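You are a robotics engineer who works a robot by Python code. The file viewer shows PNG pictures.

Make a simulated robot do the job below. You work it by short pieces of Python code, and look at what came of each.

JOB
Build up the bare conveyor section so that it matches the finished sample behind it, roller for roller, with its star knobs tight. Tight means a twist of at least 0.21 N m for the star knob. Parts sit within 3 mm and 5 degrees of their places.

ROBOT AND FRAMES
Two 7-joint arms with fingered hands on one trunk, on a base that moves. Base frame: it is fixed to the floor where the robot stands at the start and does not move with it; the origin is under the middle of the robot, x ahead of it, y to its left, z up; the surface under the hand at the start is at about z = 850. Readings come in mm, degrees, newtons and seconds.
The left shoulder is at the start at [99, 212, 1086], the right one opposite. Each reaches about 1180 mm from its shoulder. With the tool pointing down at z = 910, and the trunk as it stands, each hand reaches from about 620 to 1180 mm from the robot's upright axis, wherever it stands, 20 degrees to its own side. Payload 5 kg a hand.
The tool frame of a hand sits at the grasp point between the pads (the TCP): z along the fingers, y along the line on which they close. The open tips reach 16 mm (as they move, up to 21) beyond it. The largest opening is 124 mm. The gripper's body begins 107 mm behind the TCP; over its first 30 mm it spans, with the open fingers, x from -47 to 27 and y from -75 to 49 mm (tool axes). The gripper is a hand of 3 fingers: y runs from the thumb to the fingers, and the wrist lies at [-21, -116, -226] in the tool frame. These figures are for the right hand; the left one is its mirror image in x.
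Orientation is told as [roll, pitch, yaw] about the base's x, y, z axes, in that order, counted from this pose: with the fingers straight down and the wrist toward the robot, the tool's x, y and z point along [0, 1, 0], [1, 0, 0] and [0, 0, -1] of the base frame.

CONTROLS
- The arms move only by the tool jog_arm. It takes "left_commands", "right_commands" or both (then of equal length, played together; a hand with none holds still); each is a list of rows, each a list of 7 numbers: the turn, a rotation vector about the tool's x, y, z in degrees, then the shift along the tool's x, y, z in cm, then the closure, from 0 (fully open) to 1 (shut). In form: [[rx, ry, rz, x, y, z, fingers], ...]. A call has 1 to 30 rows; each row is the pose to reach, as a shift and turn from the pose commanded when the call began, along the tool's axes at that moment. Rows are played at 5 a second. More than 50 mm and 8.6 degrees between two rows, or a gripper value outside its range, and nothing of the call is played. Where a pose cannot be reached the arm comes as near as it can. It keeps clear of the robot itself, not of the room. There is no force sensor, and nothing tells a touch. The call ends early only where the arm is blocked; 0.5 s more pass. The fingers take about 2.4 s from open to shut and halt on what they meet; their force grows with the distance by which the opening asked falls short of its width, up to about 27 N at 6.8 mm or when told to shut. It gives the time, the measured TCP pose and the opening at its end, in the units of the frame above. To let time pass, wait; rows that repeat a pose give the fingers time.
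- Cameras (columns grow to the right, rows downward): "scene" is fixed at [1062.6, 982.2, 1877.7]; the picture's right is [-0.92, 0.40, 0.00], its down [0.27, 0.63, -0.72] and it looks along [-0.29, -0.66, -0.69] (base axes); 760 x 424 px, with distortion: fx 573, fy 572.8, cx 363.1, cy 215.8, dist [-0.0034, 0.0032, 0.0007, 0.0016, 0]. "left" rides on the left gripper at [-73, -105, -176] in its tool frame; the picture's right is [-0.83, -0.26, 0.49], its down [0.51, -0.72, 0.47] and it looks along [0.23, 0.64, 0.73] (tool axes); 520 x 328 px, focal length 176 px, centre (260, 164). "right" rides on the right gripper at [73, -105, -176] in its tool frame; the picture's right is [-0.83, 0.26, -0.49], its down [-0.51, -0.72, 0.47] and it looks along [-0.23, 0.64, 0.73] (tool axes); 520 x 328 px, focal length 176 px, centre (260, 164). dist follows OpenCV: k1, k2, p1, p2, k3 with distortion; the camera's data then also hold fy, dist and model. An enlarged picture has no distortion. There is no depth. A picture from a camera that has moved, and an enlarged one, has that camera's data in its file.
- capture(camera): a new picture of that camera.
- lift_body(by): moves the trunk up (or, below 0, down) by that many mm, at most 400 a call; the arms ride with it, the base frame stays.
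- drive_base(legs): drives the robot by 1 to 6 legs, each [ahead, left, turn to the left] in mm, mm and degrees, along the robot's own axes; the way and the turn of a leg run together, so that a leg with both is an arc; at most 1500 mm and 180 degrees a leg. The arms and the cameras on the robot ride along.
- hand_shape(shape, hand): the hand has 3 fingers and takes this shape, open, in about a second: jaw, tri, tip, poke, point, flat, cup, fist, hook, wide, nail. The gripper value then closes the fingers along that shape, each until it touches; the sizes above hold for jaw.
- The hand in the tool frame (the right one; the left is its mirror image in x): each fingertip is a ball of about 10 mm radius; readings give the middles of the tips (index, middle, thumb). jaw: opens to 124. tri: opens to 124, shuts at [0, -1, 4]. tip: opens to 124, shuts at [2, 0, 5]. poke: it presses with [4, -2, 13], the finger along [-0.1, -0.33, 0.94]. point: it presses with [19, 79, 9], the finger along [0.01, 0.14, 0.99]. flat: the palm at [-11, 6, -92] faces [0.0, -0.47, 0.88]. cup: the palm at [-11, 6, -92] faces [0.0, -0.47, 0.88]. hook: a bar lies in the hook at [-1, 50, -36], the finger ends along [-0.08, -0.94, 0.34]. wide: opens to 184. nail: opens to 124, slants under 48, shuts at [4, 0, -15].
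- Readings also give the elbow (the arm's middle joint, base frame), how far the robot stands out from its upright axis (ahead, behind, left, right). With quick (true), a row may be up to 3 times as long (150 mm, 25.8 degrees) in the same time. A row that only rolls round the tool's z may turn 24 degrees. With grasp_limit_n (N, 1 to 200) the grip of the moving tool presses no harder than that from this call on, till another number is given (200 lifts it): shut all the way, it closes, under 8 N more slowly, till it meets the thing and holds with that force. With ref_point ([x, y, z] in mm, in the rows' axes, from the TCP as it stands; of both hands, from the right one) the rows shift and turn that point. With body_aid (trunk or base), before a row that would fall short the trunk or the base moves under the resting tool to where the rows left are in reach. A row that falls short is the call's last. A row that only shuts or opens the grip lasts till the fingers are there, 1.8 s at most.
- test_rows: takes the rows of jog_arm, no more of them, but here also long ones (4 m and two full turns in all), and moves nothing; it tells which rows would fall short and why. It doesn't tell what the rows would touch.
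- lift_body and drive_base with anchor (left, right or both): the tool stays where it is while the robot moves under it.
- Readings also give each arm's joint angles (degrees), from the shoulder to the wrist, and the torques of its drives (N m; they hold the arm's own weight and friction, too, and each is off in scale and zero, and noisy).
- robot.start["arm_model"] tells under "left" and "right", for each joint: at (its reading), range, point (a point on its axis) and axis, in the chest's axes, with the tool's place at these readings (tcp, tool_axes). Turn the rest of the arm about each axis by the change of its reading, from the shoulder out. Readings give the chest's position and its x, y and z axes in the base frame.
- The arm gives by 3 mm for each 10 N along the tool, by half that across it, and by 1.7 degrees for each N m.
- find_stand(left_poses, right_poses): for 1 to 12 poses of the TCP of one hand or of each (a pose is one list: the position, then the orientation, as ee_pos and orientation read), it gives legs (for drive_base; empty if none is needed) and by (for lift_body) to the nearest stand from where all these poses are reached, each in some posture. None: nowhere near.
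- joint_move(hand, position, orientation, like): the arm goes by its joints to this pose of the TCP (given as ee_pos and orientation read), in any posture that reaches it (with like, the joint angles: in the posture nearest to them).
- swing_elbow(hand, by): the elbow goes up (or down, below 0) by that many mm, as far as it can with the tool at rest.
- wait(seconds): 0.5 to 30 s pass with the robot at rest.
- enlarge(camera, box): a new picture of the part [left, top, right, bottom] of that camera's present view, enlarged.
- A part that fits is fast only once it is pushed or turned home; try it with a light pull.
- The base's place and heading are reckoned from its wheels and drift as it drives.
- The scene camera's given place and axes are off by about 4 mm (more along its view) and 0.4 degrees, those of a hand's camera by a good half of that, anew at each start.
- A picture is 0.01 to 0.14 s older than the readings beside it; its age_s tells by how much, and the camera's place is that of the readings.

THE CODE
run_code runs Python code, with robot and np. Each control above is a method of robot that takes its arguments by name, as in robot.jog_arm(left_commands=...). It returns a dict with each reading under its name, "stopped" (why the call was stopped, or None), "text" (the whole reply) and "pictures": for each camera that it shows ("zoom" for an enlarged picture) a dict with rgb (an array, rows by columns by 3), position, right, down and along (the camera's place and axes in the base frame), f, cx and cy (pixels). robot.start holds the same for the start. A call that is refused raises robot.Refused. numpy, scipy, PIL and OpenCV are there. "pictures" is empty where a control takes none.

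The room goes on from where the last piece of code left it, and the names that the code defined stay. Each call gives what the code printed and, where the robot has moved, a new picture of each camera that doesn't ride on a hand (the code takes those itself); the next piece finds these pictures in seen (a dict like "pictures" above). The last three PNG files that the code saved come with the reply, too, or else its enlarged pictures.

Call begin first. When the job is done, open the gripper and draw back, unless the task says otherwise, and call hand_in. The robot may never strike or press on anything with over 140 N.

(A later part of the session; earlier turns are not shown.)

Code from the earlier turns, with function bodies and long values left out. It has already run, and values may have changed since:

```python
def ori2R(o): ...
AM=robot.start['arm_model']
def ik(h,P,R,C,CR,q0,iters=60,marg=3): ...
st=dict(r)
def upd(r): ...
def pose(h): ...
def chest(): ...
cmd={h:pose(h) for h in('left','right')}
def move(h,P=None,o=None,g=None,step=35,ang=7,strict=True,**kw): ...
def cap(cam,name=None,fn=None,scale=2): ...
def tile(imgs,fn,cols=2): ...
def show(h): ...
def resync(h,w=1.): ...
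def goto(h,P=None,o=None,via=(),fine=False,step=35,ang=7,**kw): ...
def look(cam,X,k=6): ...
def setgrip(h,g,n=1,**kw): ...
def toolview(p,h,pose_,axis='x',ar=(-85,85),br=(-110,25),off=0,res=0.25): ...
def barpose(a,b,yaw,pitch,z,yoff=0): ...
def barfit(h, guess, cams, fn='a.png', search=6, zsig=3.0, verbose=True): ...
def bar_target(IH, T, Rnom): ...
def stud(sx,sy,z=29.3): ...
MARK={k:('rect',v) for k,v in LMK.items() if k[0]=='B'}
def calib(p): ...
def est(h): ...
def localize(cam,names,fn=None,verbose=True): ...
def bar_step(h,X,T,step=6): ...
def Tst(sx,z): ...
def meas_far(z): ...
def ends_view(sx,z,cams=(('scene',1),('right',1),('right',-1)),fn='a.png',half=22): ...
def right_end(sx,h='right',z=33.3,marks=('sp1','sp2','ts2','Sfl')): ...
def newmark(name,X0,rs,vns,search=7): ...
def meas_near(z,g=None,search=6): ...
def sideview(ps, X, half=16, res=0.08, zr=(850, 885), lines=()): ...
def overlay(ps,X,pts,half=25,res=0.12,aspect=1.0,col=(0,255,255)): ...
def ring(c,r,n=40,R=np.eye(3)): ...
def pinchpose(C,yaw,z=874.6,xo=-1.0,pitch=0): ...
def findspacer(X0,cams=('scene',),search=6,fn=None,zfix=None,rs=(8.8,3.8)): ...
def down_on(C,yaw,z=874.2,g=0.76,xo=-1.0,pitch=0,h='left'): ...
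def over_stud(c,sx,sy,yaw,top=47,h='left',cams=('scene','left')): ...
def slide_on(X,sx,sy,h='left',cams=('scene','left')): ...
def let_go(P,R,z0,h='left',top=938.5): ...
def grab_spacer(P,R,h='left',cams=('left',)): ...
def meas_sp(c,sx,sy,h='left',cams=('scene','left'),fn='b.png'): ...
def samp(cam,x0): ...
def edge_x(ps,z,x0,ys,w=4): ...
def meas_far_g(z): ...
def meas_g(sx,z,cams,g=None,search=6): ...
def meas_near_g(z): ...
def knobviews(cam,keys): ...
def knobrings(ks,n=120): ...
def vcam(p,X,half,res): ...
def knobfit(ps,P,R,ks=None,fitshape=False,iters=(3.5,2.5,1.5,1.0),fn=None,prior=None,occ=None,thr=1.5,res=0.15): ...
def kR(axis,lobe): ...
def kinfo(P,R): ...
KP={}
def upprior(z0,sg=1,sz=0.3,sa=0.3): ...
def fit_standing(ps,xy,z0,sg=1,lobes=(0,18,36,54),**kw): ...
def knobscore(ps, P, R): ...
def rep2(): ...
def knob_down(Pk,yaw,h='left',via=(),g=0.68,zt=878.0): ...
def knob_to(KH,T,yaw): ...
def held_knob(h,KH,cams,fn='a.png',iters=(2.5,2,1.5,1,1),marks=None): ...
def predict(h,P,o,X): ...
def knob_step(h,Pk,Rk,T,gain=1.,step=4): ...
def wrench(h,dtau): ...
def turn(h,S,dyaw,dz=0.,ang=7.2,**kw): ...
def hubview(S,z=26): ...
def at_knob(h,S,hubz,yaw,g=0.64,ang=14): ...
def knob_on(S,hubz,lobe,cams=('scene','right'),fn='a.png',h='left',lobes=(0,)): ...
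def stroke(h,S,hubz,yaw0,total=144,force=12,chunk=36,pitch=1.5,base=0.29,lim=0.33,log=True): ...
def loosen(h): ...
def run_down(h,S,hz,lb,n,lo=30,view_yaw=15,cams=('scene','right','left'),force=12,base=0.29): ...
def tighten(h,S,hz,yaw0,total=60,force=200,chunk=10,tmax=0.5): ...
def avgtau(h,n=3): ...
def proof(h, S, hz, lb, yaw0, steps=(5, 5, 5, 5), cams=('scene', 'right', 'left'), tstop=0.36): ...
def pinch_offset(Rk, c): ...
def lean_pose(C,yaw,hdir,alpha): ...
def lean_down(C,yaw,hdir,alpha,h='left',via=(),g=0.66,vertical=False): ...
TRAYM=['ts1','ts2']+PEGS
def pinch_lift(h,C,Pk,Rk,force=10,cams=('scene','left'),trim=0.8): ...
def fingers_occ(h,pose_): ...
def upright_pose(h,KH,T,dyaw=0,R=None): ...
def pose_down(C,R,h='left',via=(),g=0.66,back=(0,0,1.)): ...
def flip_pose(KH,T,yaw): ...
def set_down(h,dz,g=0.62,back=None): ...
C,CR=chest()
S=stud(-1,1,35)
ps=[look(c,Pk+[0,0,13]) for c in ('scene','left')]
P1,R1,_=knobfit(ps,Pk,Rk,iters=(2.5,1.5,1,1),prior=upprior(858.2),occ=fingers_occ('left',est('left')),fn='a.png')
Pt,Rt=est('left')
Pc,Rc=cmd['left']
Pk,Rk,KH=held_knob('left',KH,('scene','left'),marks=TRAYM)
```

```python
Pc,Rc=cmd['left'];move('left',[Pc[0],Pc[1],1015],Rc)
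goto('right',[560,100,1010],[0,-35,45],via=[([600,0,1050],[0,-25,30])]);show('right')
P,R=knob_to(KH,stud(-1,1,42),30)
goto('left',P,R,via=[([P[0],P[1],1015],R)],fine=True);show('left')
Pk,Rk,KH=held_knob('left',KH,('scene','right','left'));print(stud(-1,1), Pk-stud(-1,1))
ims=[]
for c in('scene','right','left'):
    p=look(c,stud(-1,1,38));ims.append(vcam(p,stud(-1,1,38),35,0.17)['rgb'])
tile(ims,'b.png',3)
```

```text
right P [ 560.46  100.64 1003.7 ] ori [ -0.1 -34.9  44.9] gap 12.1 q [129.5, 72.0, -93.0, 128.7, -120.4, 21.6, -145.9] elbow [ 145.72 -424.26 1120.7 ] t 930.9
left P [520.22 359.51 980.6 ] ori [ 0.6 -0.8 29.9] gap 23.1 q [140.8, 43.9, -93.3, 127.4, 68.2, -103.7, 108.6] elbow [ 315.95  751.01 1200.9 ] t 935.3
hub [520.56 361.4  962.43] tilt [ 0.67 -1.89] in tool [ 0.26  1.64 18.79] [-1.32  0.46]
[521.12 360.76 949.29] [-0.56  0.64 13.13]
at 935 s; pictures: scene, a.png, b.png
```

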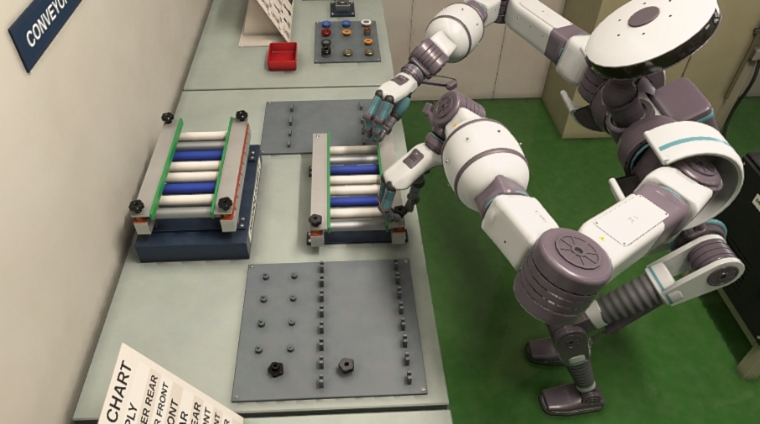

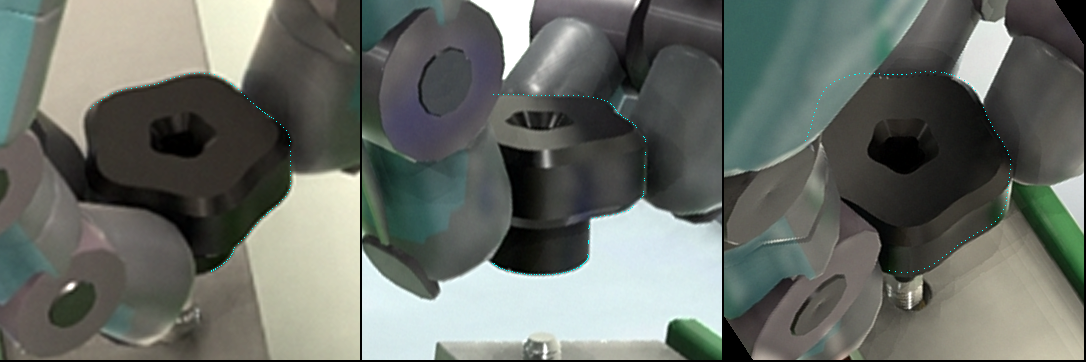

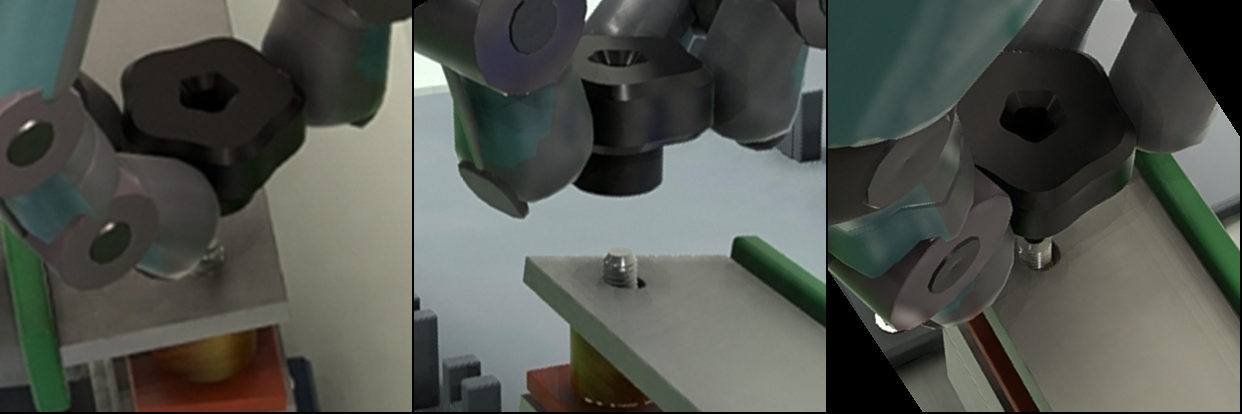

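```python
knob_step('left',Pk,Rk,stud(-1,1,31.3),0.6)
Pk,Rk,KH=held_knob('left',KH,('scene','right','left'));print(Pk-stud(-1,1))
def stud_views(S,cams=('scene','right','left'),half=30,fn='b.png'):
    ims=[]
    for c in cams:
        p=look(c,S);ims.append(np.clip(vcam(p,S,half,half/200)['rgb']*1.3,0,255).astype(np.uint8))
    tile(ims,fn,len(ims))
stud_views(stud(-1,1,33));show('left');show('right')
```

```text
hub [519.95 361.75 951.57] tilt [-0.11  0.06] in tool [ 0.33  2.05 19.1 ] [-0.66  0.43]
[-1.17  0.99  2.28]
left P [518.73 360.87 970.9 ] ori [-0.8 -0.5 29.9] gap 22.4 q [139.6, 44.7, -93.3, 128.3, 66.9, -102.5, 109.5] elbow [ 314.92  754.79 1191.8 ] t 936.4
right P [ 560.45  100.95 1003.5 ] ori [ -0.1 -34.9  44.9] gap 12.1 q [134.0, 71.9, -97.6, 128.8, -121.1, 20.6, -144.2] elbow [ 143.42 -423.   1125.4 ] t 936.4
at 936 s; pictures: scene, a.png, b.png
```

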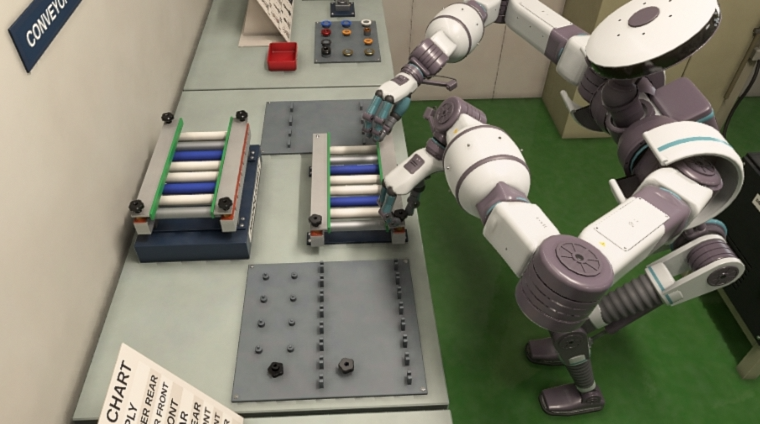

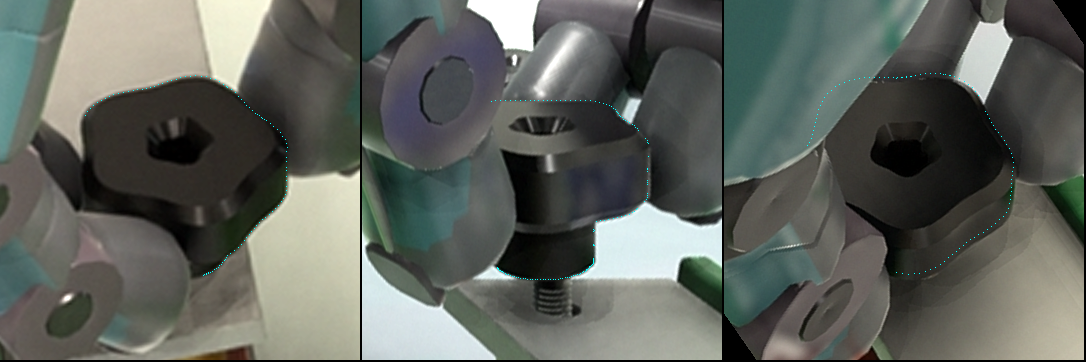

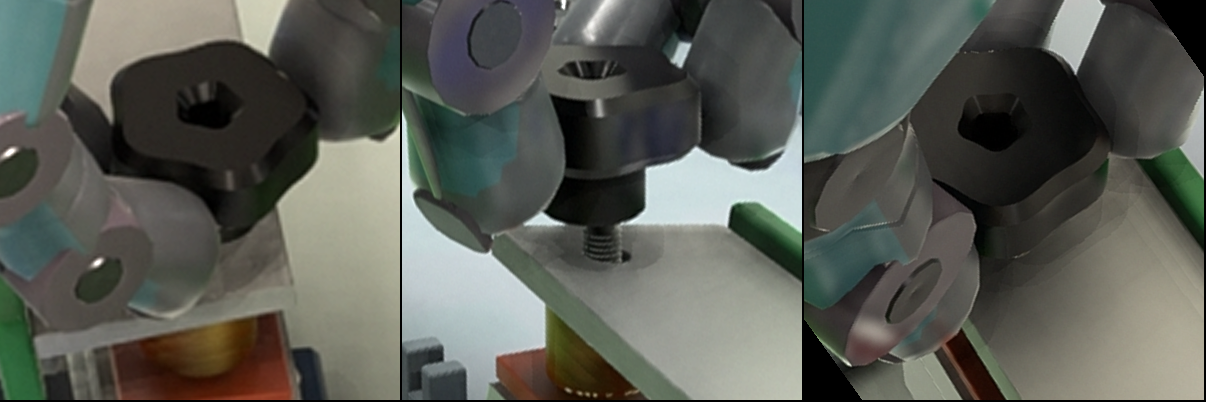

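```python
Pc,Rc=cmd['left'];move('left',Pc+[1.1,-0.9,-1.0],Rc)
Pk,Rk,KH=held_knob('left',KH,('scene','right','left'));e=Pk-stud(-1,1);print(e)
if np.linalg.norm(e[:2])<0.9:
    t0=avgtau('left',2)
    Pc,Rc=cmd['left'];move('left',Pc+[-0.7*e[0],-0.7*e[1],-e[2]-2.4],Rc,step=2)
    print('force',wrench('left',avgtau('left',2)-t0))
    Pk,Rk,KH=held_knob('left',KH,('scene','right','left'));print(Pk-stud(-1,1))
stud_views(stud(-1,1,33))
```

```text
hub [521.29 360.05 950.75] tilt [-1.56 -1.11] in tool [ 0.26  2.59 19.02] [-0.93 -1.35]
[ 0.16 -0.71  1.46]
force [-0.44 -1.38 -0.12  0.01 -0.01 -0.05]
hub [521.21 361.03 947.2 ] tilt [-0.09 -0.29] in tool [ 0.63  2.28 19.06] [-0.94  0.3 ]
[ 0.09  0.27 -2.09]
at 938 s; pictures: scene, a.png, b.png
```

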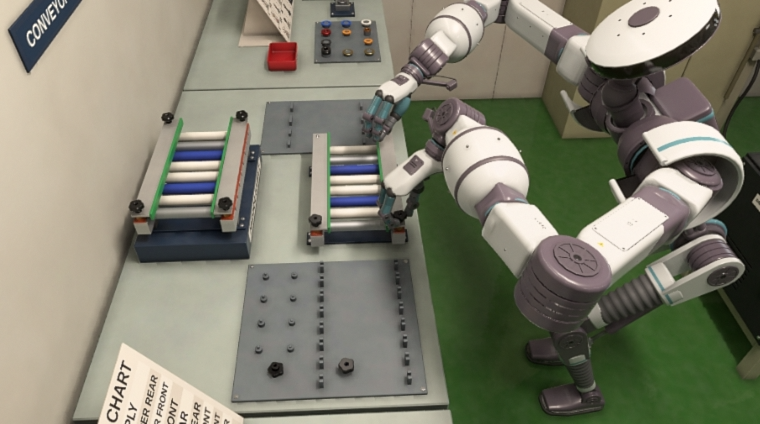

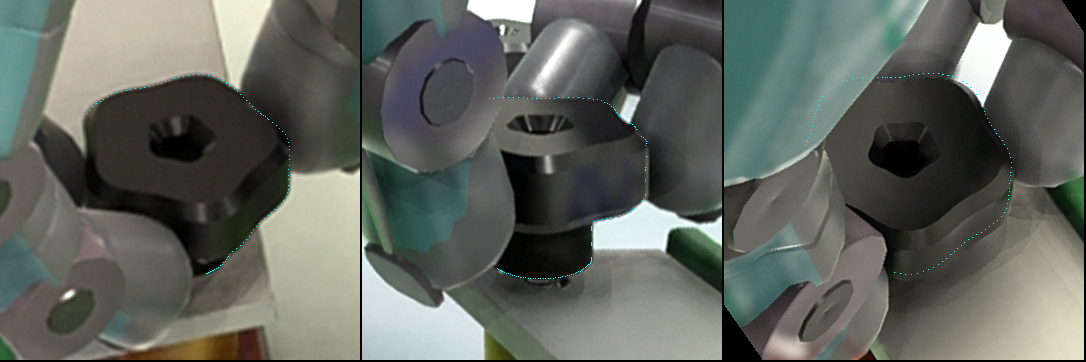

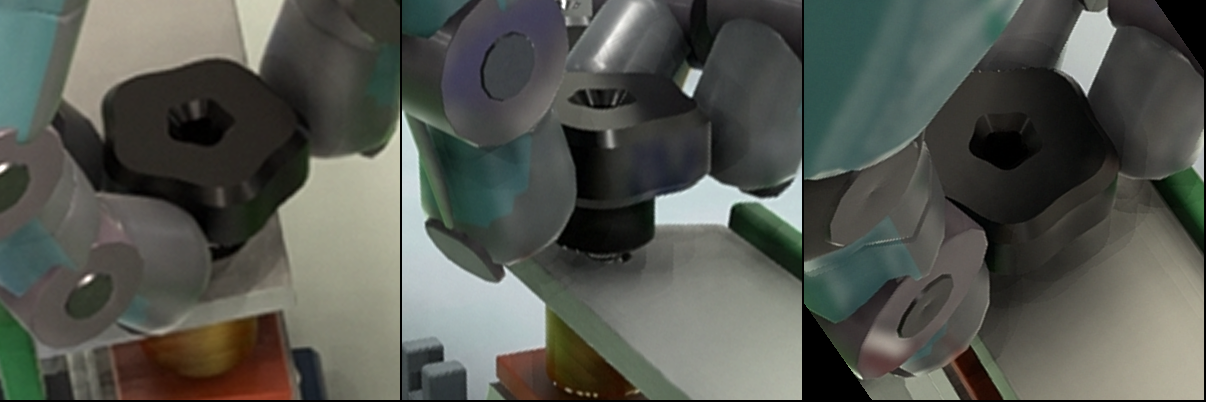

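```python
S=stud(-1,1,30)
Pc,Rc=cmd['left'];move('left',Pc+[0,0,-0.5],Rc)
for d in(72,68):
    turn('left',S,-d,-0.4);show('left');print(st['left_joint torques'],st['left_fingertips'])
    Pk,Rk,KH=held_knob('left',KH,('scene','right','left'));print(Pk-stud(-1,1))
```

```text
left P [519.99 361.78 965.1 ] ori [ -0.4  -0.2 -42.1] gap 23.8 q [131.6, 59.5, -86.6, 124.3, 82.5, -61.5, 26.5] elbow [ 232.14  836.23 1142.7 ] t 941.5
[28.09, -3.13, 18.27, -1.96, -0.26, 1.68, 0.32] [[-12.0, 20.3, 5.0], [12.7, 19.5, 4.2], [-1.0, -22.5, 2.7]]
hub [521.37 360.7  947.  ] tilt [-0.38  1.91] in tool [-0.84  1.55 18.88] [ 0.77 -1.38]
[ 0.25 -0.06 -2.29]
left P [520.09 362.35 965.1 ] ori [  -0.5   -0.5 -109.6] gap 21.7 q [126.0, 50.7, -81.4, 103.7, 124.3, -78.2, -57.1] elbow [ 293.91  790.   1117.4 ] t 943.9
[33.66, -1.98, 18.52, 1.8, 1.49, 0.77, 0.45] [[-12.1, 20.6, 4.1], [13.4, 21.0, 5.1], [0.5, -22.9, 2.9]]
hub [521.05 360.91 946.87] tilt [ 0.24 -0.54] in tool [ 0.87 -0.06 18.3 ] [0.03 0.89]
[-0.07  0.15 -2.42]
at 944 s; pictures: scene, a.png
```

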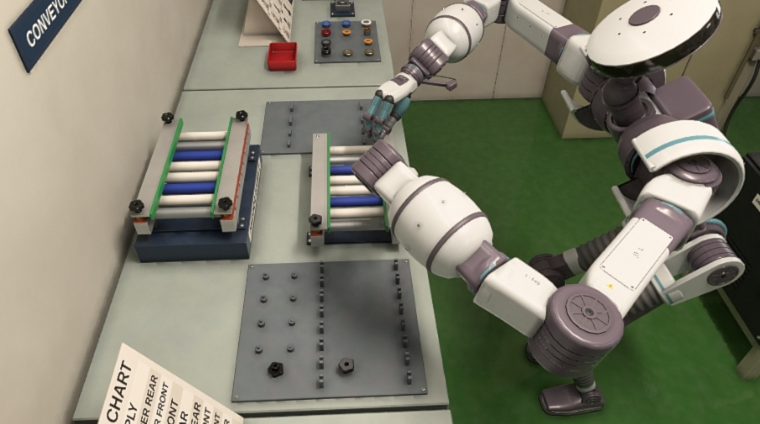

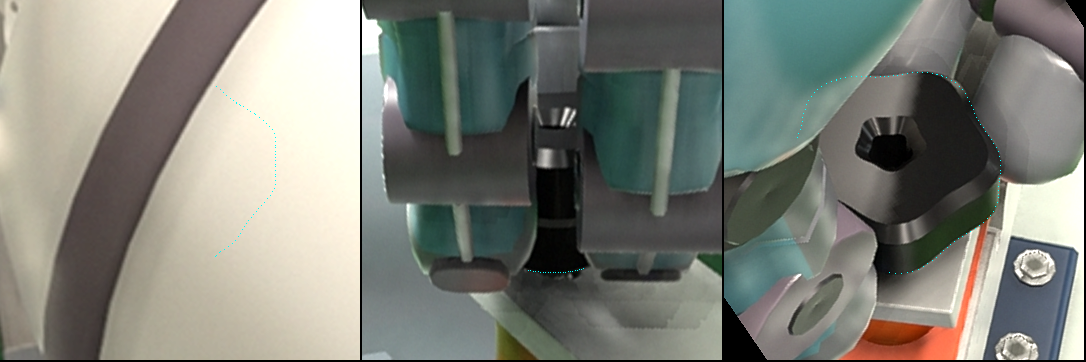

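```python
t0=avgtau('left',2);Pc,Rc=cmd['left'];Pc=Pc.copy();print(Pc,pose('left')[0])
move('left',Pc+[0,0,3.5],Rc,step=2,tol=10);print(pose('left')[0],'force',wrench('left',avgtau('left',2)-t0))
Pk,Rk,KH=held_knob('left',KH,('right','left'));print(Pk-stud(-1,1))
move('left',Pc+[0,0,1],Rc,step=2,tol=10)
```

```text
[520.77 361.89 964.03] [519.65 362.93 964.2 ]
[520.67 362.79 966.9 ] force [ 0.86  2.33  7.04 -0.04  0.05 -0.02]
hub [520.92 360.88 947.09] tilt [-0.1   0.05] in tool [ 0.96  1.52 19.77] [-0.66  0.06]
[-0.2   0.12 -2.21]
at 946 s; pictures: scene, a.png
```

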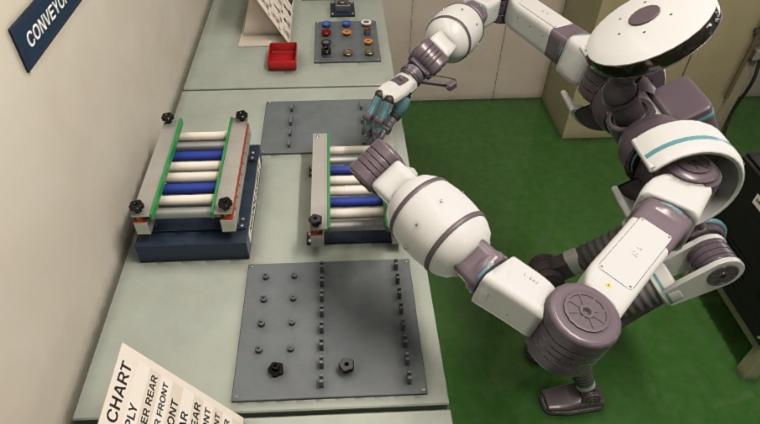

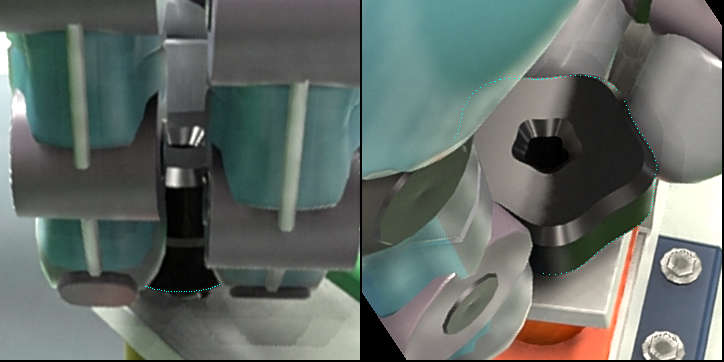

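```python
loosen('left');at_knob('left',S,946.9,15)
hz,lb=knob_on(S,946.9,-110%72,('scene','right','left'),lobes=(0,18,36,54))
hz,lb,hit=run_down('left',S,hz,lb,2,lo=25);show('left')
```

```text
knob hub [ -0.01   0.09 946.72] lobe 106.2 score 1.47
['0.27', '36: t7 0.24 lag 0.4 gap 24.8', '72: t7 0.26 lag 0.1 gap 23.8', '108: t7 0.27 lag -0.1 gap 23.0', '144: t7 0.44 lag 0.0 gap 23.2'] [[-12.7, 21.5, 4.5], [13.3, 20.0, 4.7], [0.4, -22.0, 3.1]]
knob hub [  0.07   0.14 946.4 ] lobe 108.0 score 1.34
['0.25', '36: t7 0.35 lag -0.1 gap 23.7', '72: t7 0.35 lag -0.3 gap 23.6', '108: t7 0.43 lag -0.4 gap 24.1', '144: t7 0.56 lag -0.2 gap 23.5'] [[-12.1, 21.7, 5.2], [13.1, 19.9, 4.6], [0.3, -23.5, 3.2]]
knob hub [  0.03  -0.03 946.02] lobe 108.5 score 1.49
left P [520.52 361.23 968.1 ] ori [ 0.3  0.3 15. ] gap 45.3 q [134.0, 48.6, -88.5, 129.3, 63.2, -95.8, 93.0] elbow [ 300.42  779.75 1167.8 ] t 983.0
at 983 s; pictures: scene, a.png
```

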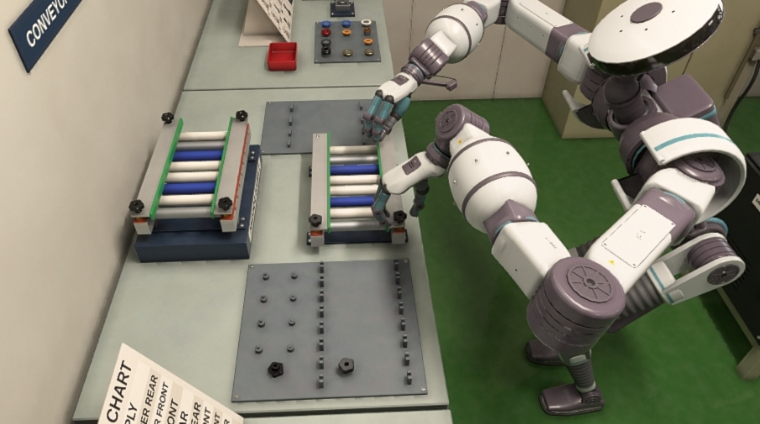

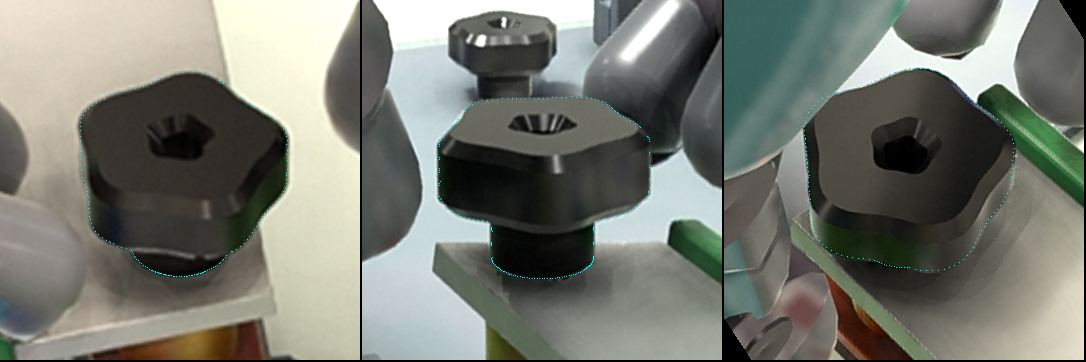

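```python
hz,lb,hit=run_down('left',S,hz,lb,5,lo=25);show('left');print(hz,lb,hit)
```

```text
['0.25', '36: t7 0.25 lag -0.1 gap 24.0', '72: t7 0.34 lag -0.3 gap 24.0', '108: t7 0.44 lag -0.1 gap 25.1', '144: t7 0.36 lag -0.2 gap 24.5'] [[-12.2, 21.3, 5.0], [13.3, 21.3, 5.2], [-0.9, -22.8, 2.9]]
knob hub [  0.    -0.04 945.58] lobe 111.3 score 1.43
['0.27', '36: t7 0.23 lag -0.0 gap 21.5', '72: t7 0.22 lag 0.1 gap 23.0', '108: t7 0.14 lag -0.0 gap 23.0', '144: t7 0.00 lag 0.2 gap 22.6'] [[-13.2, 20.6, 5.8], [13.3, 20.7, 4.8], [1.1, -21.9, 3.3]]
knob hub [  0.12   0.07 945.27] lobe 112.8 score 1.26
['0.26', '36: t7 0.27 lag -0.1 gap 21.4', '72: t7 0.22 lag -0.1 gap 21.5', '108: t7 0.18 lag 0.4 gap 20.5', '144: t7 0.26 lag 0.1 gap 20.6'] [[-12.2, 19.4, 5.3], [12.4, 20.9, 5.1], [0.3, -22.6, 4.1]]
knob hub [  0.12   0.03 944.85] lobe 113.2 score 1.27
['0.22', '36: t7 0.17 lag -0.2 gap 23.8', '72: t7 0.14 lag -0.1 gap 21.7', '108: t7 0.18 lag -0.3 gap 22.3', '144: t7 0.30 lag -0.2 gap 22.2'] [[-12.8, 19.9, 5.3], [11.9, 20.1, 4.6], [1.0, -22.6, 3.8]]
knob hub [  0.07  -0.15 944.3 ] lobe 112.6 score 1.43
['0.32', '36: t7 0.23 lag 0.2 gap 23.5', '72: t7 0.24 lag 0.2 gap 22.6', '108: t7 0.21 lag 0.2 gap 22.7', '144: t7 0.17 lag -0.0 gap 24.0'] [[-11.8, 20.3, 4.8], [11.4, 21.7, 5.3], [0.3, -23.2, 3.2]]
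knob hub [  0.05   0.01 944.08] lobe 114.7 score 1.31
left P [519.23 360.95 965.2 ] ori [ 0.4  0.3 14.9] gap 47.1 q [150.6, 46.9, -108.0, 129.4, 67.6, -84.5, 98.2] elbow [ 284.22  773.11 1255.  ] t 1059.6
944.0813676517752 114.74214673943125 False
at 1060 s; pictures: scene, a.png
```

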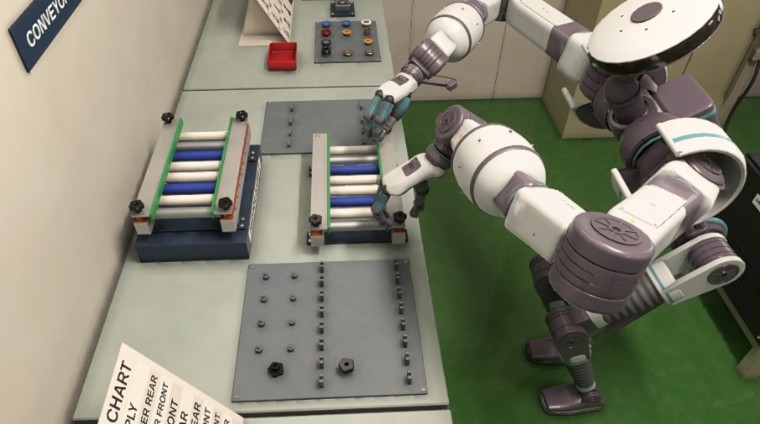

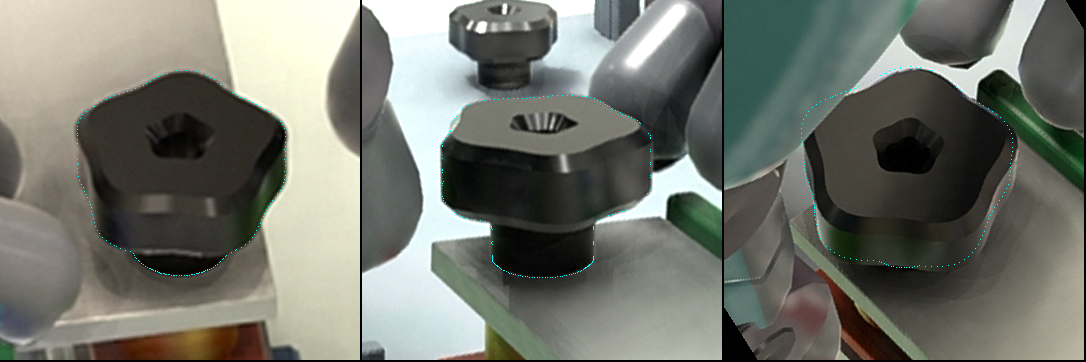

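```python
def elbow_to(h,z):
    d=z-st[h+'_elbow'][2] if h+'_elbow' in st else None
    if d is None: print([k for k in st if 'elbow' in k]);return
    if abs(d)>25:
        upd(robot.swing_elbow(hand=h,by=float(d)));resync(h)
    show(h)
at_knob('left',S,hz+3,15)
elbow_to('left',1170)
hz,lb,hit=run_down('left',S,hz,lb,4,lo=25);show('left');print(hz,lb,hit)
```

```text
left P [520.99 361.95 969.6 ] ori [-0.2  0.  15.1] gap 47.1 q [134.6, 48.7, -91.0, 129.4, 62.5, -94.0, 93.9] elbow [ 293.83  779.04 1182.1 ] t 1061.8
['0.31', '36: t7 0.14 lag -0.2 gap 23.6', '72: t7 0.31 lag -0.2 gap 24.4', '108: t7 0.14 lag -0.1 gap 24.5', '144: t7 0.27 lag 0.1 gap 22.9'] [[-12.9, 19.8, 4.8], [12.6, 22.0, 4.7], [0.6, -21.8, 3.1]]
knob hub [  0.09   0.09 943.73] lobe 113.9 score 1.21
['0.25', '36: t7 0.25 lag -0.0 gap 23.7', '72: t7 0.32 lag -0.2 gap 25.4', '108: t7 0.44 lag -0.2 gap 23.6', '144: t7 0.44 lag -0.3 gap 22.5'] [[-11.7, 21.1, 4.8], [11.4, 20.1, 4.2], [-1.0, -22.6, 4.2]]
knob hub [  0.02   0.03 943.29] lobe 117.8 score 1.29
['0.23', '36: t7 0.29 lag 0.2 gap 23.3', '72: t7 0.20 lag 0.8 gap 22.9', '108: t7 0.14 lag 0.6 gap 22.7', '144: t7 0.29 lag 0.4 gap 23.2'] [[-12.5, 21.4, 4.1], [13.1, 21.7, 5.3], [-0.1, -23.0, 3.1]]
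knob hub [  0.06  -0.05 943.06] lobe 129.7 score 1.45
slip?
left P [522.18 360.26 964.7 ] ori [ 0.2  0.  15.1] gap 44.7 q [146.6, 47.3, -105.7, 129.4, 65.2, -85.8, 98.4] elbow [ 286.48  773.65 1247.8 ] t 1107.0
943.0639214873345 129.73685080570945 False
at 1107 s; pictures: scene, a.png
```

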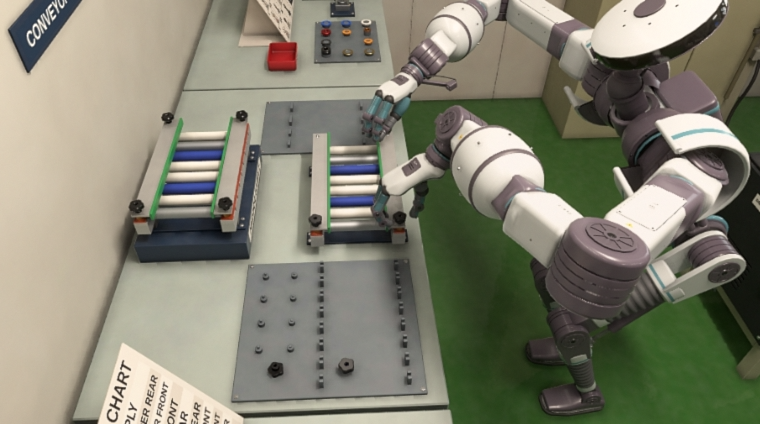

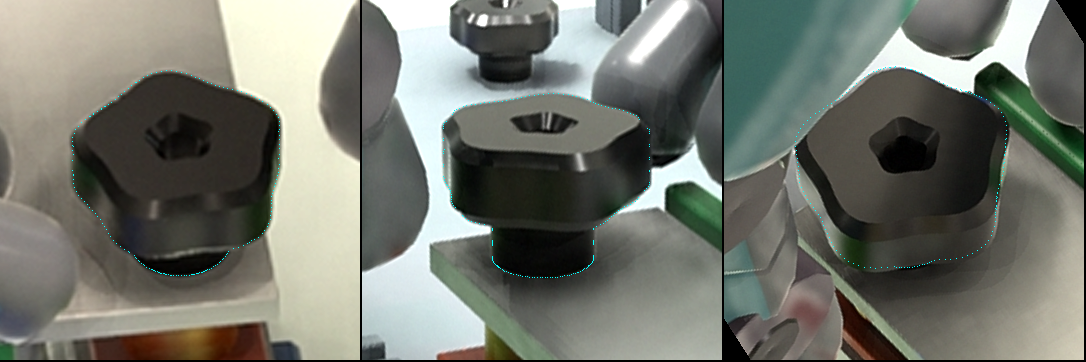

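```python
at_knob('left',S,hz+3,15);elbow_to('left',1170)
lb=lb%72
tighten('left',S,hz,lb)
at_knob('left',S,hz,15)
l0=lb;hz,lb=knob_on(S,hz,lb,('scene','right','left'),lobes=(0,-18,-36,-54));print(l0,lb)
```

```text
left P [519.43 361.56 969.4 ] ori [ 0.2  0.3 15.1] gap 44.7 q [133.6, 48.6, -88.5, 129.3, 63.1, -95.8, 93.1] elbow [ 300.78  780.21 1170.6 ] t 1109.4
free [34.11 -2.84 16.89 -4.75 -1.16 -0.63  0.25] closed [34.92, -3.34, 17.56, -4.16, -0.81, -0.55, 0.24] 22.4
10 [-1.39, -0.1, 0.2] lag 0.2 22.0 [-12.9  20.2  13.1  19.1  -2.9 -21.9]
20 [-1.31, 0.64, 0.15] lag 0.3 21.1 [-12.9  20.2  13.1  19.1  -3.5 -22.2]
30 [-1.38, 0.04, 0.09] lag 0.4 21.0 [-13.5  19.2  13.1  19.1  -3.1 -21.9]
40 [-1.03, -0.06, -0.07] lag 0.7 21.0 [-12.8  19.7  12.7  19.2  -2.1 -21.5]
50 [-1.57, 0.45, 0.0] lag 0.5 20.9 [-12.8  19.7  12.7  19.2  -2.1 -21.5]
60 [-1.4, 0.06, -0.11] lag 0.7 20.9 [-13.1  19.5  12.7  19.2  -0.4 -22.8]
[array([29.96, -5.07, 17.51, -4.44, -1.4 ,  0.06, -0.11])] [array([30.02, -4.79, 17.71, -4.12, -1.26,  0.37,  0.27]), array([29.95, -5.4 , 17.65, -3.99, -1.26,  0.37,  0.29]), array([29.9 , -5.43, 17.72, -3.9 , -1.24,  0.41,  0.25])]
wrench [ 0.23  2.03  0.18  0.03  0.04 -0.35]
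knob hub [ -0.03  -0.03 942.94] lobe 8.6 score 1.07
57.73685080570945 8.555092581149907
at 1122 s; pictures: scene, a.png
```

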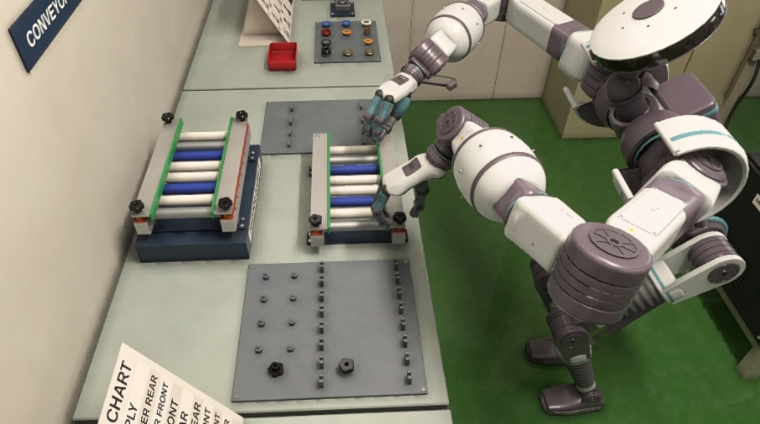

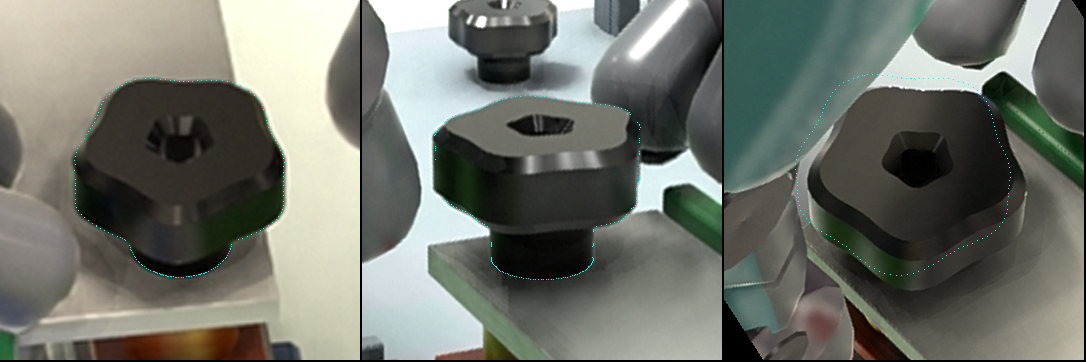

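```python
hz,lb=proof('left',S,942.9,lb,lb+5,steps=(5,4,4,4,4),cams=('scene','right'));print(hz,lb)
```

```text
turned 0 force [3.   1.72 1.03] twist -0.03 knob hub [  0.14   0.07 943.08] lobe 10.3 score 0.63
turned 5 force [2.9  2.04 1.54] twist -0.04 knob hub [  0.19   0.03 943.11] lobe 10.0 score 0.65
turned 9 force [1.68 2.7  2.04] twist 0.14 knob hub [  0.08   0.02 943.09] lobe 9.0 score 0.68
turned 13 force [0.95 0.28 2.21] twist 0.17 knob hub [  0.1    0.02 943.11] lobe 8.5 score 0.68
turned 17 force [ 0.33 -1.23  2.97] twist 0.43 knob hub [  0.09   0.01 943.1 ] lobe 7.5 score 0.66
knob hub [  0.05  -0.02 943.  ] lobe 7.4 score 0.90
943.0038422162287 7.384858894008025
at 1142 s; pictures: scene, a.png
```

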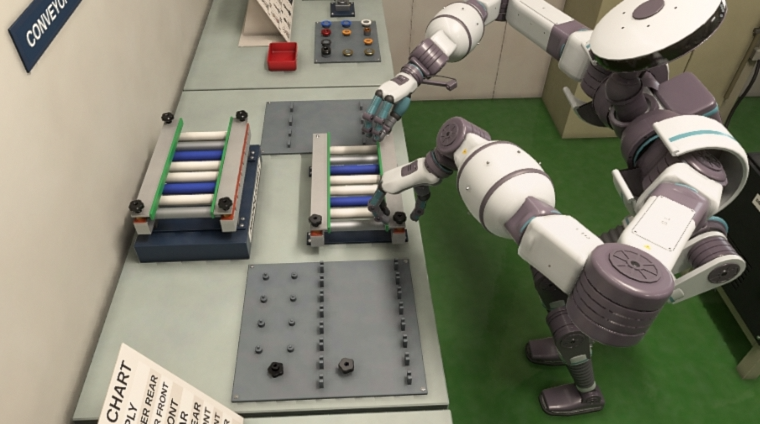

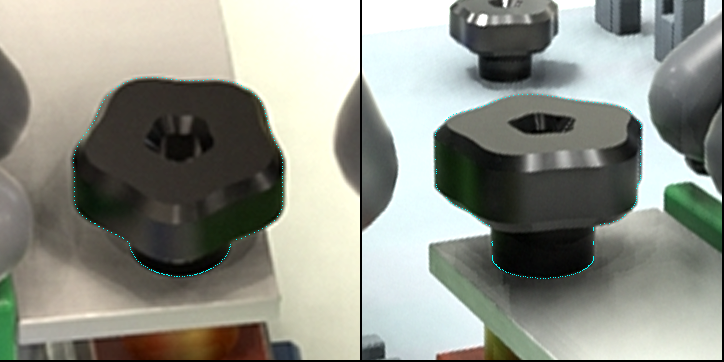

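```python
Pc,Rc=cmd['left'];resync('left');move('left',[Pc[0],Pc[1],1035],Rc)
elbow_to('left',1200)
print({k:(v[0],v[1].round(1)) for k,v in MARK.items()})
Pk,Rk=KP['K1']
P,R=knob_down(Pk,yaw=1.7,via=[([600,560,1030],[0,0,0],0.68)])
ps=[look(c,Pk+[0,0,13]) for c in ('scene','left')]
P1,R1,_=knobfit(ps,Pk,Rk,iters=(2.5,1.5,1,1),prior=upprior(858.2),occ=fingers_occ('left',est('left')),fn='a.png');kinfo(P1,R1)
Pt,Rt=est('left');print(Rt.T@(P1+[0,0,20]-Pt))
```

```text
left P [ 523.3   358.44 1036.5 ] ori [-0.1 -0.  -3.6] gap 45.9 q [138.2, 52.7, -86.0, 127.4, 70.8, -84.8, 71.9] elbow [ 268.68  804.1  1199.5 ] t 1144.2
{'Bf-4': ('rect', array([718.,  23., 920.])), 'Bf-3': ('rect', array([717.5,  65. , 920. ])), 'Bf-2': ('rect', array([717., 107., 920.])), 'Bf-1': ('rect', array([716.5, 149. , 920. ])), 'Bf0': ('rect', array([716., 191., 920.])), 'Bf1': ('rect', array([715.5, 233. , 920. ])), 'Bf2': ('rect', array([715.1, 275.1, 920. ])), 'Bf3': ('rect', array([714.6, 317.1, 920. ])), 'Bf4': ('rect', array([714.1, 359.1, 920. ])), 'Bn-4': ('rect', array([526.2,  20.7, 920. ])), 'Bn-3': ('rect', array([525.7,  62.7, 920. ])), 'Bn-2': ('rect', array([525.2, 104.8, 920. ])), 'Bn-1': ('rect', array([524.7, 146.8, 920. ])), 'Bn0': ('rect', array([524.2, 188.8, 920. ])), 'Bn1': ('rect', array([523.7, 230.8, 920. ])), 'Bn2': ('rect', array([523.2, 272.8, 920. ])), 'Bn3': ('rect', array([522.7, 314.8, 920. ])), 'Bn4': ('rect', array([522.3, 356.8, 920. ])), 'Sfl': ([2.05], array([715.1, 363. , 949.3])), 'Sfr': ([2.05], array([719.1,  19. , 949.3])), 'Snl': ([2.05], array([521.1, 360.8, 949.3])), 'Snr': ([2.05], array([525.1,  16.8, 949.3])), 'ts1': ([4.7], array([506.7, 407.4, 859.6])), 'ts2': ([4.7], array([868.4, 411.7, 859.5])), 'rs1': ([4.7], array([511.8, -35.5, 858.7])), 'rs2':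 ([4.7], array([ 515. , -292.5,  859.5])), 'rs3': ([4.7], array([883.8, -30.8, 859.4])), 'pn0': ([7.0], array([767.1, 446.3, 867.9])), 'pf0': ([7.0], array([832. , 447.1, 867.2])), 'pn1': ([7.0], array([766.5, 511.2, 867.8])), 'pf1': ([7.0], array([831.1, 512. , 867.2])), 'pn2': ([7.0], array([765.5, 576.2, 868. ])), 'pf2': ([7.0], array([830.4, 576.8, 867. ])), 'pn3': ([7.0], array([764.8, 641.2, 868. ])), 'pf3': ([7.0], array([829.8, 641.9, 867.1]))}
loc left [ 0.03  0.16  0.12 -0.01  0.04  0.  ] {'ts2': 0.08, 'pn0': 0.12, 'pn1': 0.18, 'pn2': 0.25, 'pn3': 0.33, 'pf0': 0.2, 'pf1': 0.23, 'pf2': 0.3, 'pf3': 0.18}
[-0.81 -1.01 -1.31] 39.6 [[-11.8, 30.0, 4.9], [11.8, 28.8, 5.4], [-0.5, -29.5, 2.9]]
left P [648.33 690.72 876.9 ] ori [-0.3 -0.3  1.4] gap 39.6 q [118.9, 73.7, -85.1, 102.8, 67.6, -58.2, 36.4] elbow [ 127.3   894.21 1103.1 ] t 1150.7
hub end [650.14 691.94 857.91] head mid [650.14 691.94 873.91] axis az -14.1 el 90.0 lobe az 1.7
[ 0.74  2.6  -1.21]
at 1151 s; pictures: scene, a.png
```

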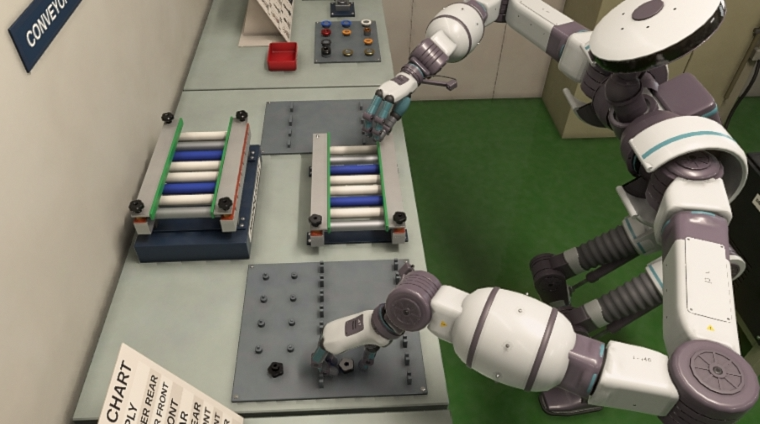

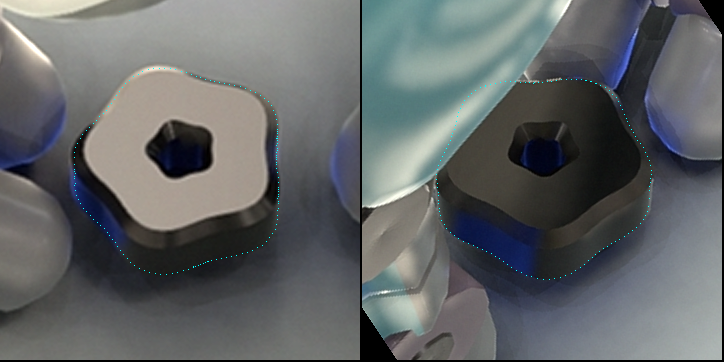

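```python
Pk,Rk=P1,R1
Pc,Rc=cmd['left'];move('left',Pc+Rc@[0.6,0.5,-0.8],Rc)
setgrip('left',1,1,grasp_limit_n=12);setgrip('left',1,2);print(st['left_finger_gap'],st['left_fingertips'])
localize('left',TRAYM,verbose=False);Pt,Rt=est('left');KH=(Rt.T@(Pk-Pt),Rt.T@Rk);print(KH[0])
Pc,Rc=cmd['left'];move('left',Pc+[0,0,30],Rc,step=8);print(st['left_finger_gap'])
Pk,Rk,KH=held_knob('left',KH,('scene','left'),marks=TRAYM)
C,CR=chest()
for S_,cands in [(stud(1,-1,35),[([758,-242,1005],[0,-35,45]),([720,-235,1005],[0,-35,38]),([680,-235,1005],[0,-35,30])]),(stud(-1,-1,35),[([600,-240,1005],[0,-35,55]),([660,-225,1005],[0,-35,70]),([560,-242,1005],[0,-35,45])])]:
  for P,o in cands:
    print(P,o,predict('right',P,o,S_),ik('right',np.array(P,float),ori2R(o),C,CR,np.array(st['right_joint angles'])))
    print({k:predict('right',P,o,MARK[k][1])[0].round() for k in ['rs1','rs2','rs3','ts1','ts2','Snr','Sfr']})
```

```text
24.5 [[-12.0, 20.6, 4.9], [13.9, 18.6, 4.4], [-0.3, -19.7, 2.5]]
[-1.28  1.32 18.5 ]
24.6
hub [652.87 692.79 889.39] tilt [ 1.71 -0.32] in tool [-1.07  3.38 17.92] [-0.77  1.69]
[758, -242, 1005] [0, -35, 45] (array([145.2, 125.7]), array([ 573.63, -321.29, 1091.22]), 394, 20) (array([ 157.02,   60.32, -144.  ,   71.14, -161.  ,  -43.58,  -98.8 ]), False)
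{'rs1': array([-150.,  176.]), 'rs2': array([-1362.,  1621.]), 'rs3': array([204., 186.]), 'ts1': array([-39.,  44.]), 'ts2': array([146., 110.]), 'Snr': array([-82.,  66.]), 'Sfr': array([144., 128.])}
[720, -235, 1005] [0, -35, 38] (array([150.77, 129.21]), array([ 527.34, -291.23, 1091.22]), 389, 20) (array([ 167.  ,   73.57, -144.  ,   93.59, -161.  ,  -19.19, -104.32]), False)
{'rs1': array([-126.,  203.]), 'rs2': array([-298.,  939.]), 'rs3': array([206., 183.]), 'ts1': array([-86.,  34.]), 'ts2': array([134., 105.]), 'Snr': array([-73.,  83.]), 'Sfr': array([150., 132.])}
[680, -235, 1005] [0, -35, 30] (array([152.35, 128.93]), array([ 481.39, -263.87, 1091.22]), 394, 20) (array([ 167.  ,   80.62, -137.92,  106.28,  -98.47,    9.32, -169.  ]), False)
{'rs1': array([-92., 222.]), 'rs2': array([ 43., 625.]), 'rs3': array([203., 177.]), 'ts1': array([-159.,   17.]), 'ts2': array([115.,  97.]), 'Snr': array([-59.,  99.]), 'Sfr': array([151., 131.])}
[600, -240, 1005] [0, -35, 55] (array([149.96, 126.11]), array([ 432.2 , -350.1 , 1091.22]), 402, 20) (array([   6.39,  132.73,  -15.  ,   90.86, -130.87,  -61.23, -125.52]), True)
{'rs1': array([123., 181.]), 'rs2': array([137., 365.]), 'rs3': array([258., 198.]), 'ts1': array([118., 100.]), 'ts2': array([209., 137.]), 'Snr': array([149., 129.]), 'Sfr': array([227., 155.])}
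[660, -225, 1005] [0, -35, 70] (array([153.2, 125.1]), array([ 526.41, -374.78, 1091.22]), 415, 19) (array([ 152.92,   59.04, -144.  ,   63.93, -161.  ,  -74.9 , -105.22]), False)
{'rs1': array([119., 175.]), 'rs2': array([  5., 383.]), 'rs3': array([268., 216.]), 'ts1': array([153., 114.]), 'ts2': array([232., 152.]), 'Snr': array([152., 128.]), 'Sfr': array([234., 163.])}
[560, -242, 1005] [0, -35, 45] (array([147.9 , 126.96]), array([ 375.63, -321.29, 1091.22]), 394, 20) (array([  18.21,  131.7 ,  -23.72,  102.91, -124.86,  -50.31, -130.77]), True)
{'rs1': array([127., 185.]), 'rs2': array([192., 343.]), 'rs3': array([249., 188.]), 'ts1': array([89., 90.]), 'ts2': array([191., 127.]), 'Snr': array([147., 130.]), 'Sfr': array([221., 150.])}
at 1154 s; pictures: scene, a.png
```

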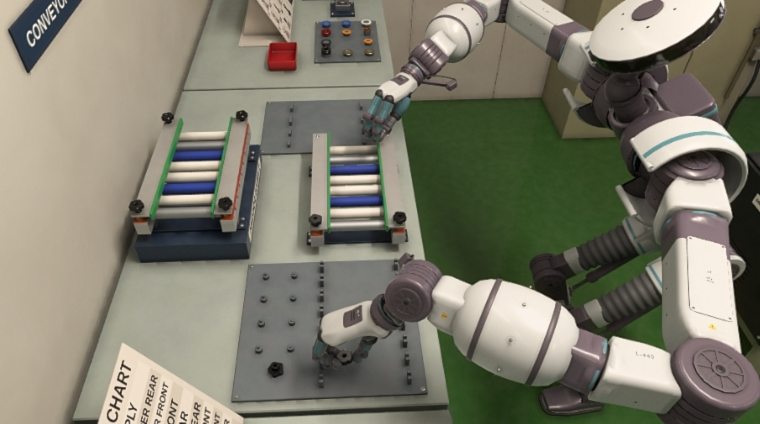

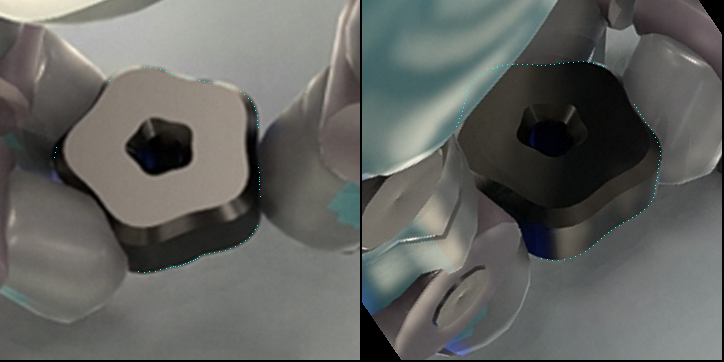

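```python
Pc,Rc=cmd['left'];move('left',[Pc[0],Pc[1],1020],Rc)
C,CR=chest();rg=np.array(AM['right']['range']);print(rg)
q0=np.array(st['right_joint angles'])
def obs_search(S_,n=1500,seed=0):
    rng=np.random.default_rng(seed);out=[]
    while len(out)<n:
        P=np.array([rng.uniform(430,760),rng.uniform(-330,-170),rng.uniform(960,1030)]);o=[rng.uniform(-25,25),rng.uniform(-50,-10),rng.uniform(-5,55)]
        px,cp,d,el=predict('right',P,o,S_)
        if not(95<px[0]<175 and 85<px[1]<140 and el<24 and d<420 and np.linalg.norm((P-S_)[:2])>240):continue
        q,ok=ik('right',P,ori2R(o),C,CR,q0,iters=30)
        m=np.minimum(q-rg[:,0],rg[:,1]-q).min()
        out.append((m if ok and np.abs(q-q0).max()<70 else -1,P.round(),np.round(o),px.round(),cp.round(),d,el,q.round()))
    out.sort(key=lambda r:-r[0]);return out
for S_ in(stud(1,-1,35),stud(-1,-1,35)):
    for r in obs_search(S_,250)[:6]:print(r)
    print()
p=cap('right',fn='r.png')
```

```text
[[ -66.  170.]
 [ -23.  147.]
 [-147.  147.]
 [   2.  144.]
 [-164.  164.]
 [-115.  115.]
 [-172.  172.]]
(np.float64(32.20780515083344), array([ 635., -251.,  969.]), array([  4., -38.,  11.]), array([127., 109.]), array([ 433., -226., 1048.]), 388, 14, array([ 128.,   90.,  -98.,  112., -129.,   12., -138.]))
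(np.float64(31.854690170395713), array([ 641., -256.,  993.]), array([  9., -39.,   5.]), array([105., 130.]), array([ 439., -228., 1071.]), 391, 17, array([ 128.,   90.,  -97.,  112., -132.,   13., -131.]))
(np.float64(31.75080718969666), array([ 642., -237.,  966.]), array([  8., -33.,   6.]), array([122., 111.]), array([ 449., -205., 1064.]), 368, 17, array([ 127.,   88.,  -96.,  112., -128.,   19., -134.]))
(np.float64(31.08186628869808), array([ 626., -244.,  961.]), array([ 14., -35.,   1.]), array([122., 122.]), array([ 432., -220., 1059.]), 387, 16, array([ 125.,   91.,  -96.,  113., -129.,   15., -130.]))
(np.float64(30.272445009376924), array([ 655., -236., 1004.]), array([ -9., -31.,  13.]), array([112.,  93.]), array([ 464., -178., 1092.]), 350, 23, array([ 133.,   85.,  -96.,  114., -131.,   33., -141.]))
(np.float64(30.109390893352554), array([ 652., -212.,  975.]), array([ 16., -31.,   3.]), array([134., 139.]), array([ 463., -200., 1085.]), 361, 21, array([ 128.,   86.,  -97.,  110., -113.,   19., -142.]))

(np.float64(28.183629006092914), array([ 551., -233.,  964.]), array([  4., -45.,  24.]), array([107., 115.]), array([ 341., -259., 1020.]), 338, 11, array([  69.,  102.,  -53.,  116., -130.,  -15., -138.]))
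(np.float64(26.833559716168466), array([ 488., -268.,  964.]), array([ 11., -46.,  19.]), array([126., 131.]), array([ 279., -299., 1019.]), 405, 9, array([  70.,  111.,  -61.,  117., -124.,  -28., -138.]))
(np.float64(26.21299416315358), array([ 550., -270.,  999.]), array([-15., -48.,  41.]), array([104.,  97.]), array([ 335., -301., 1025.]), 377, 11, array([  65.,  106.,  -49.,  113., -132.,  -24., -146.]))
(np.float64(22.670813949453105), array([ 502., -231., 1004.]), array([-14., -49.,  44.]), array([147., 134.]), array([ 290., -277., 1029.]), 383, 11, array([  68.,  110.,  -54.,  119., -128.,  -28., -149.]))
(np.float64(22.45716966483178), array([ 490., -249.,  971.]), array([  9., -43.,  29.]), array([157., 138.]), array([ 291., -310., 1037.]), 410, 11, array([  61.,  110.,  -51.,  114., -142.,  -33., -122.]))
(np.float64(21.349725624927487), array([ 488., -236.,  974.]), array([  6., -43.,  21.]), array([138., 132.]), array([ 280., -258., 1038.]), 377, 13, array([  71.,  111.,  -58.,  123., -119.,  -19., -145.]))
at 1156 s; pictures: scene, r.png
```

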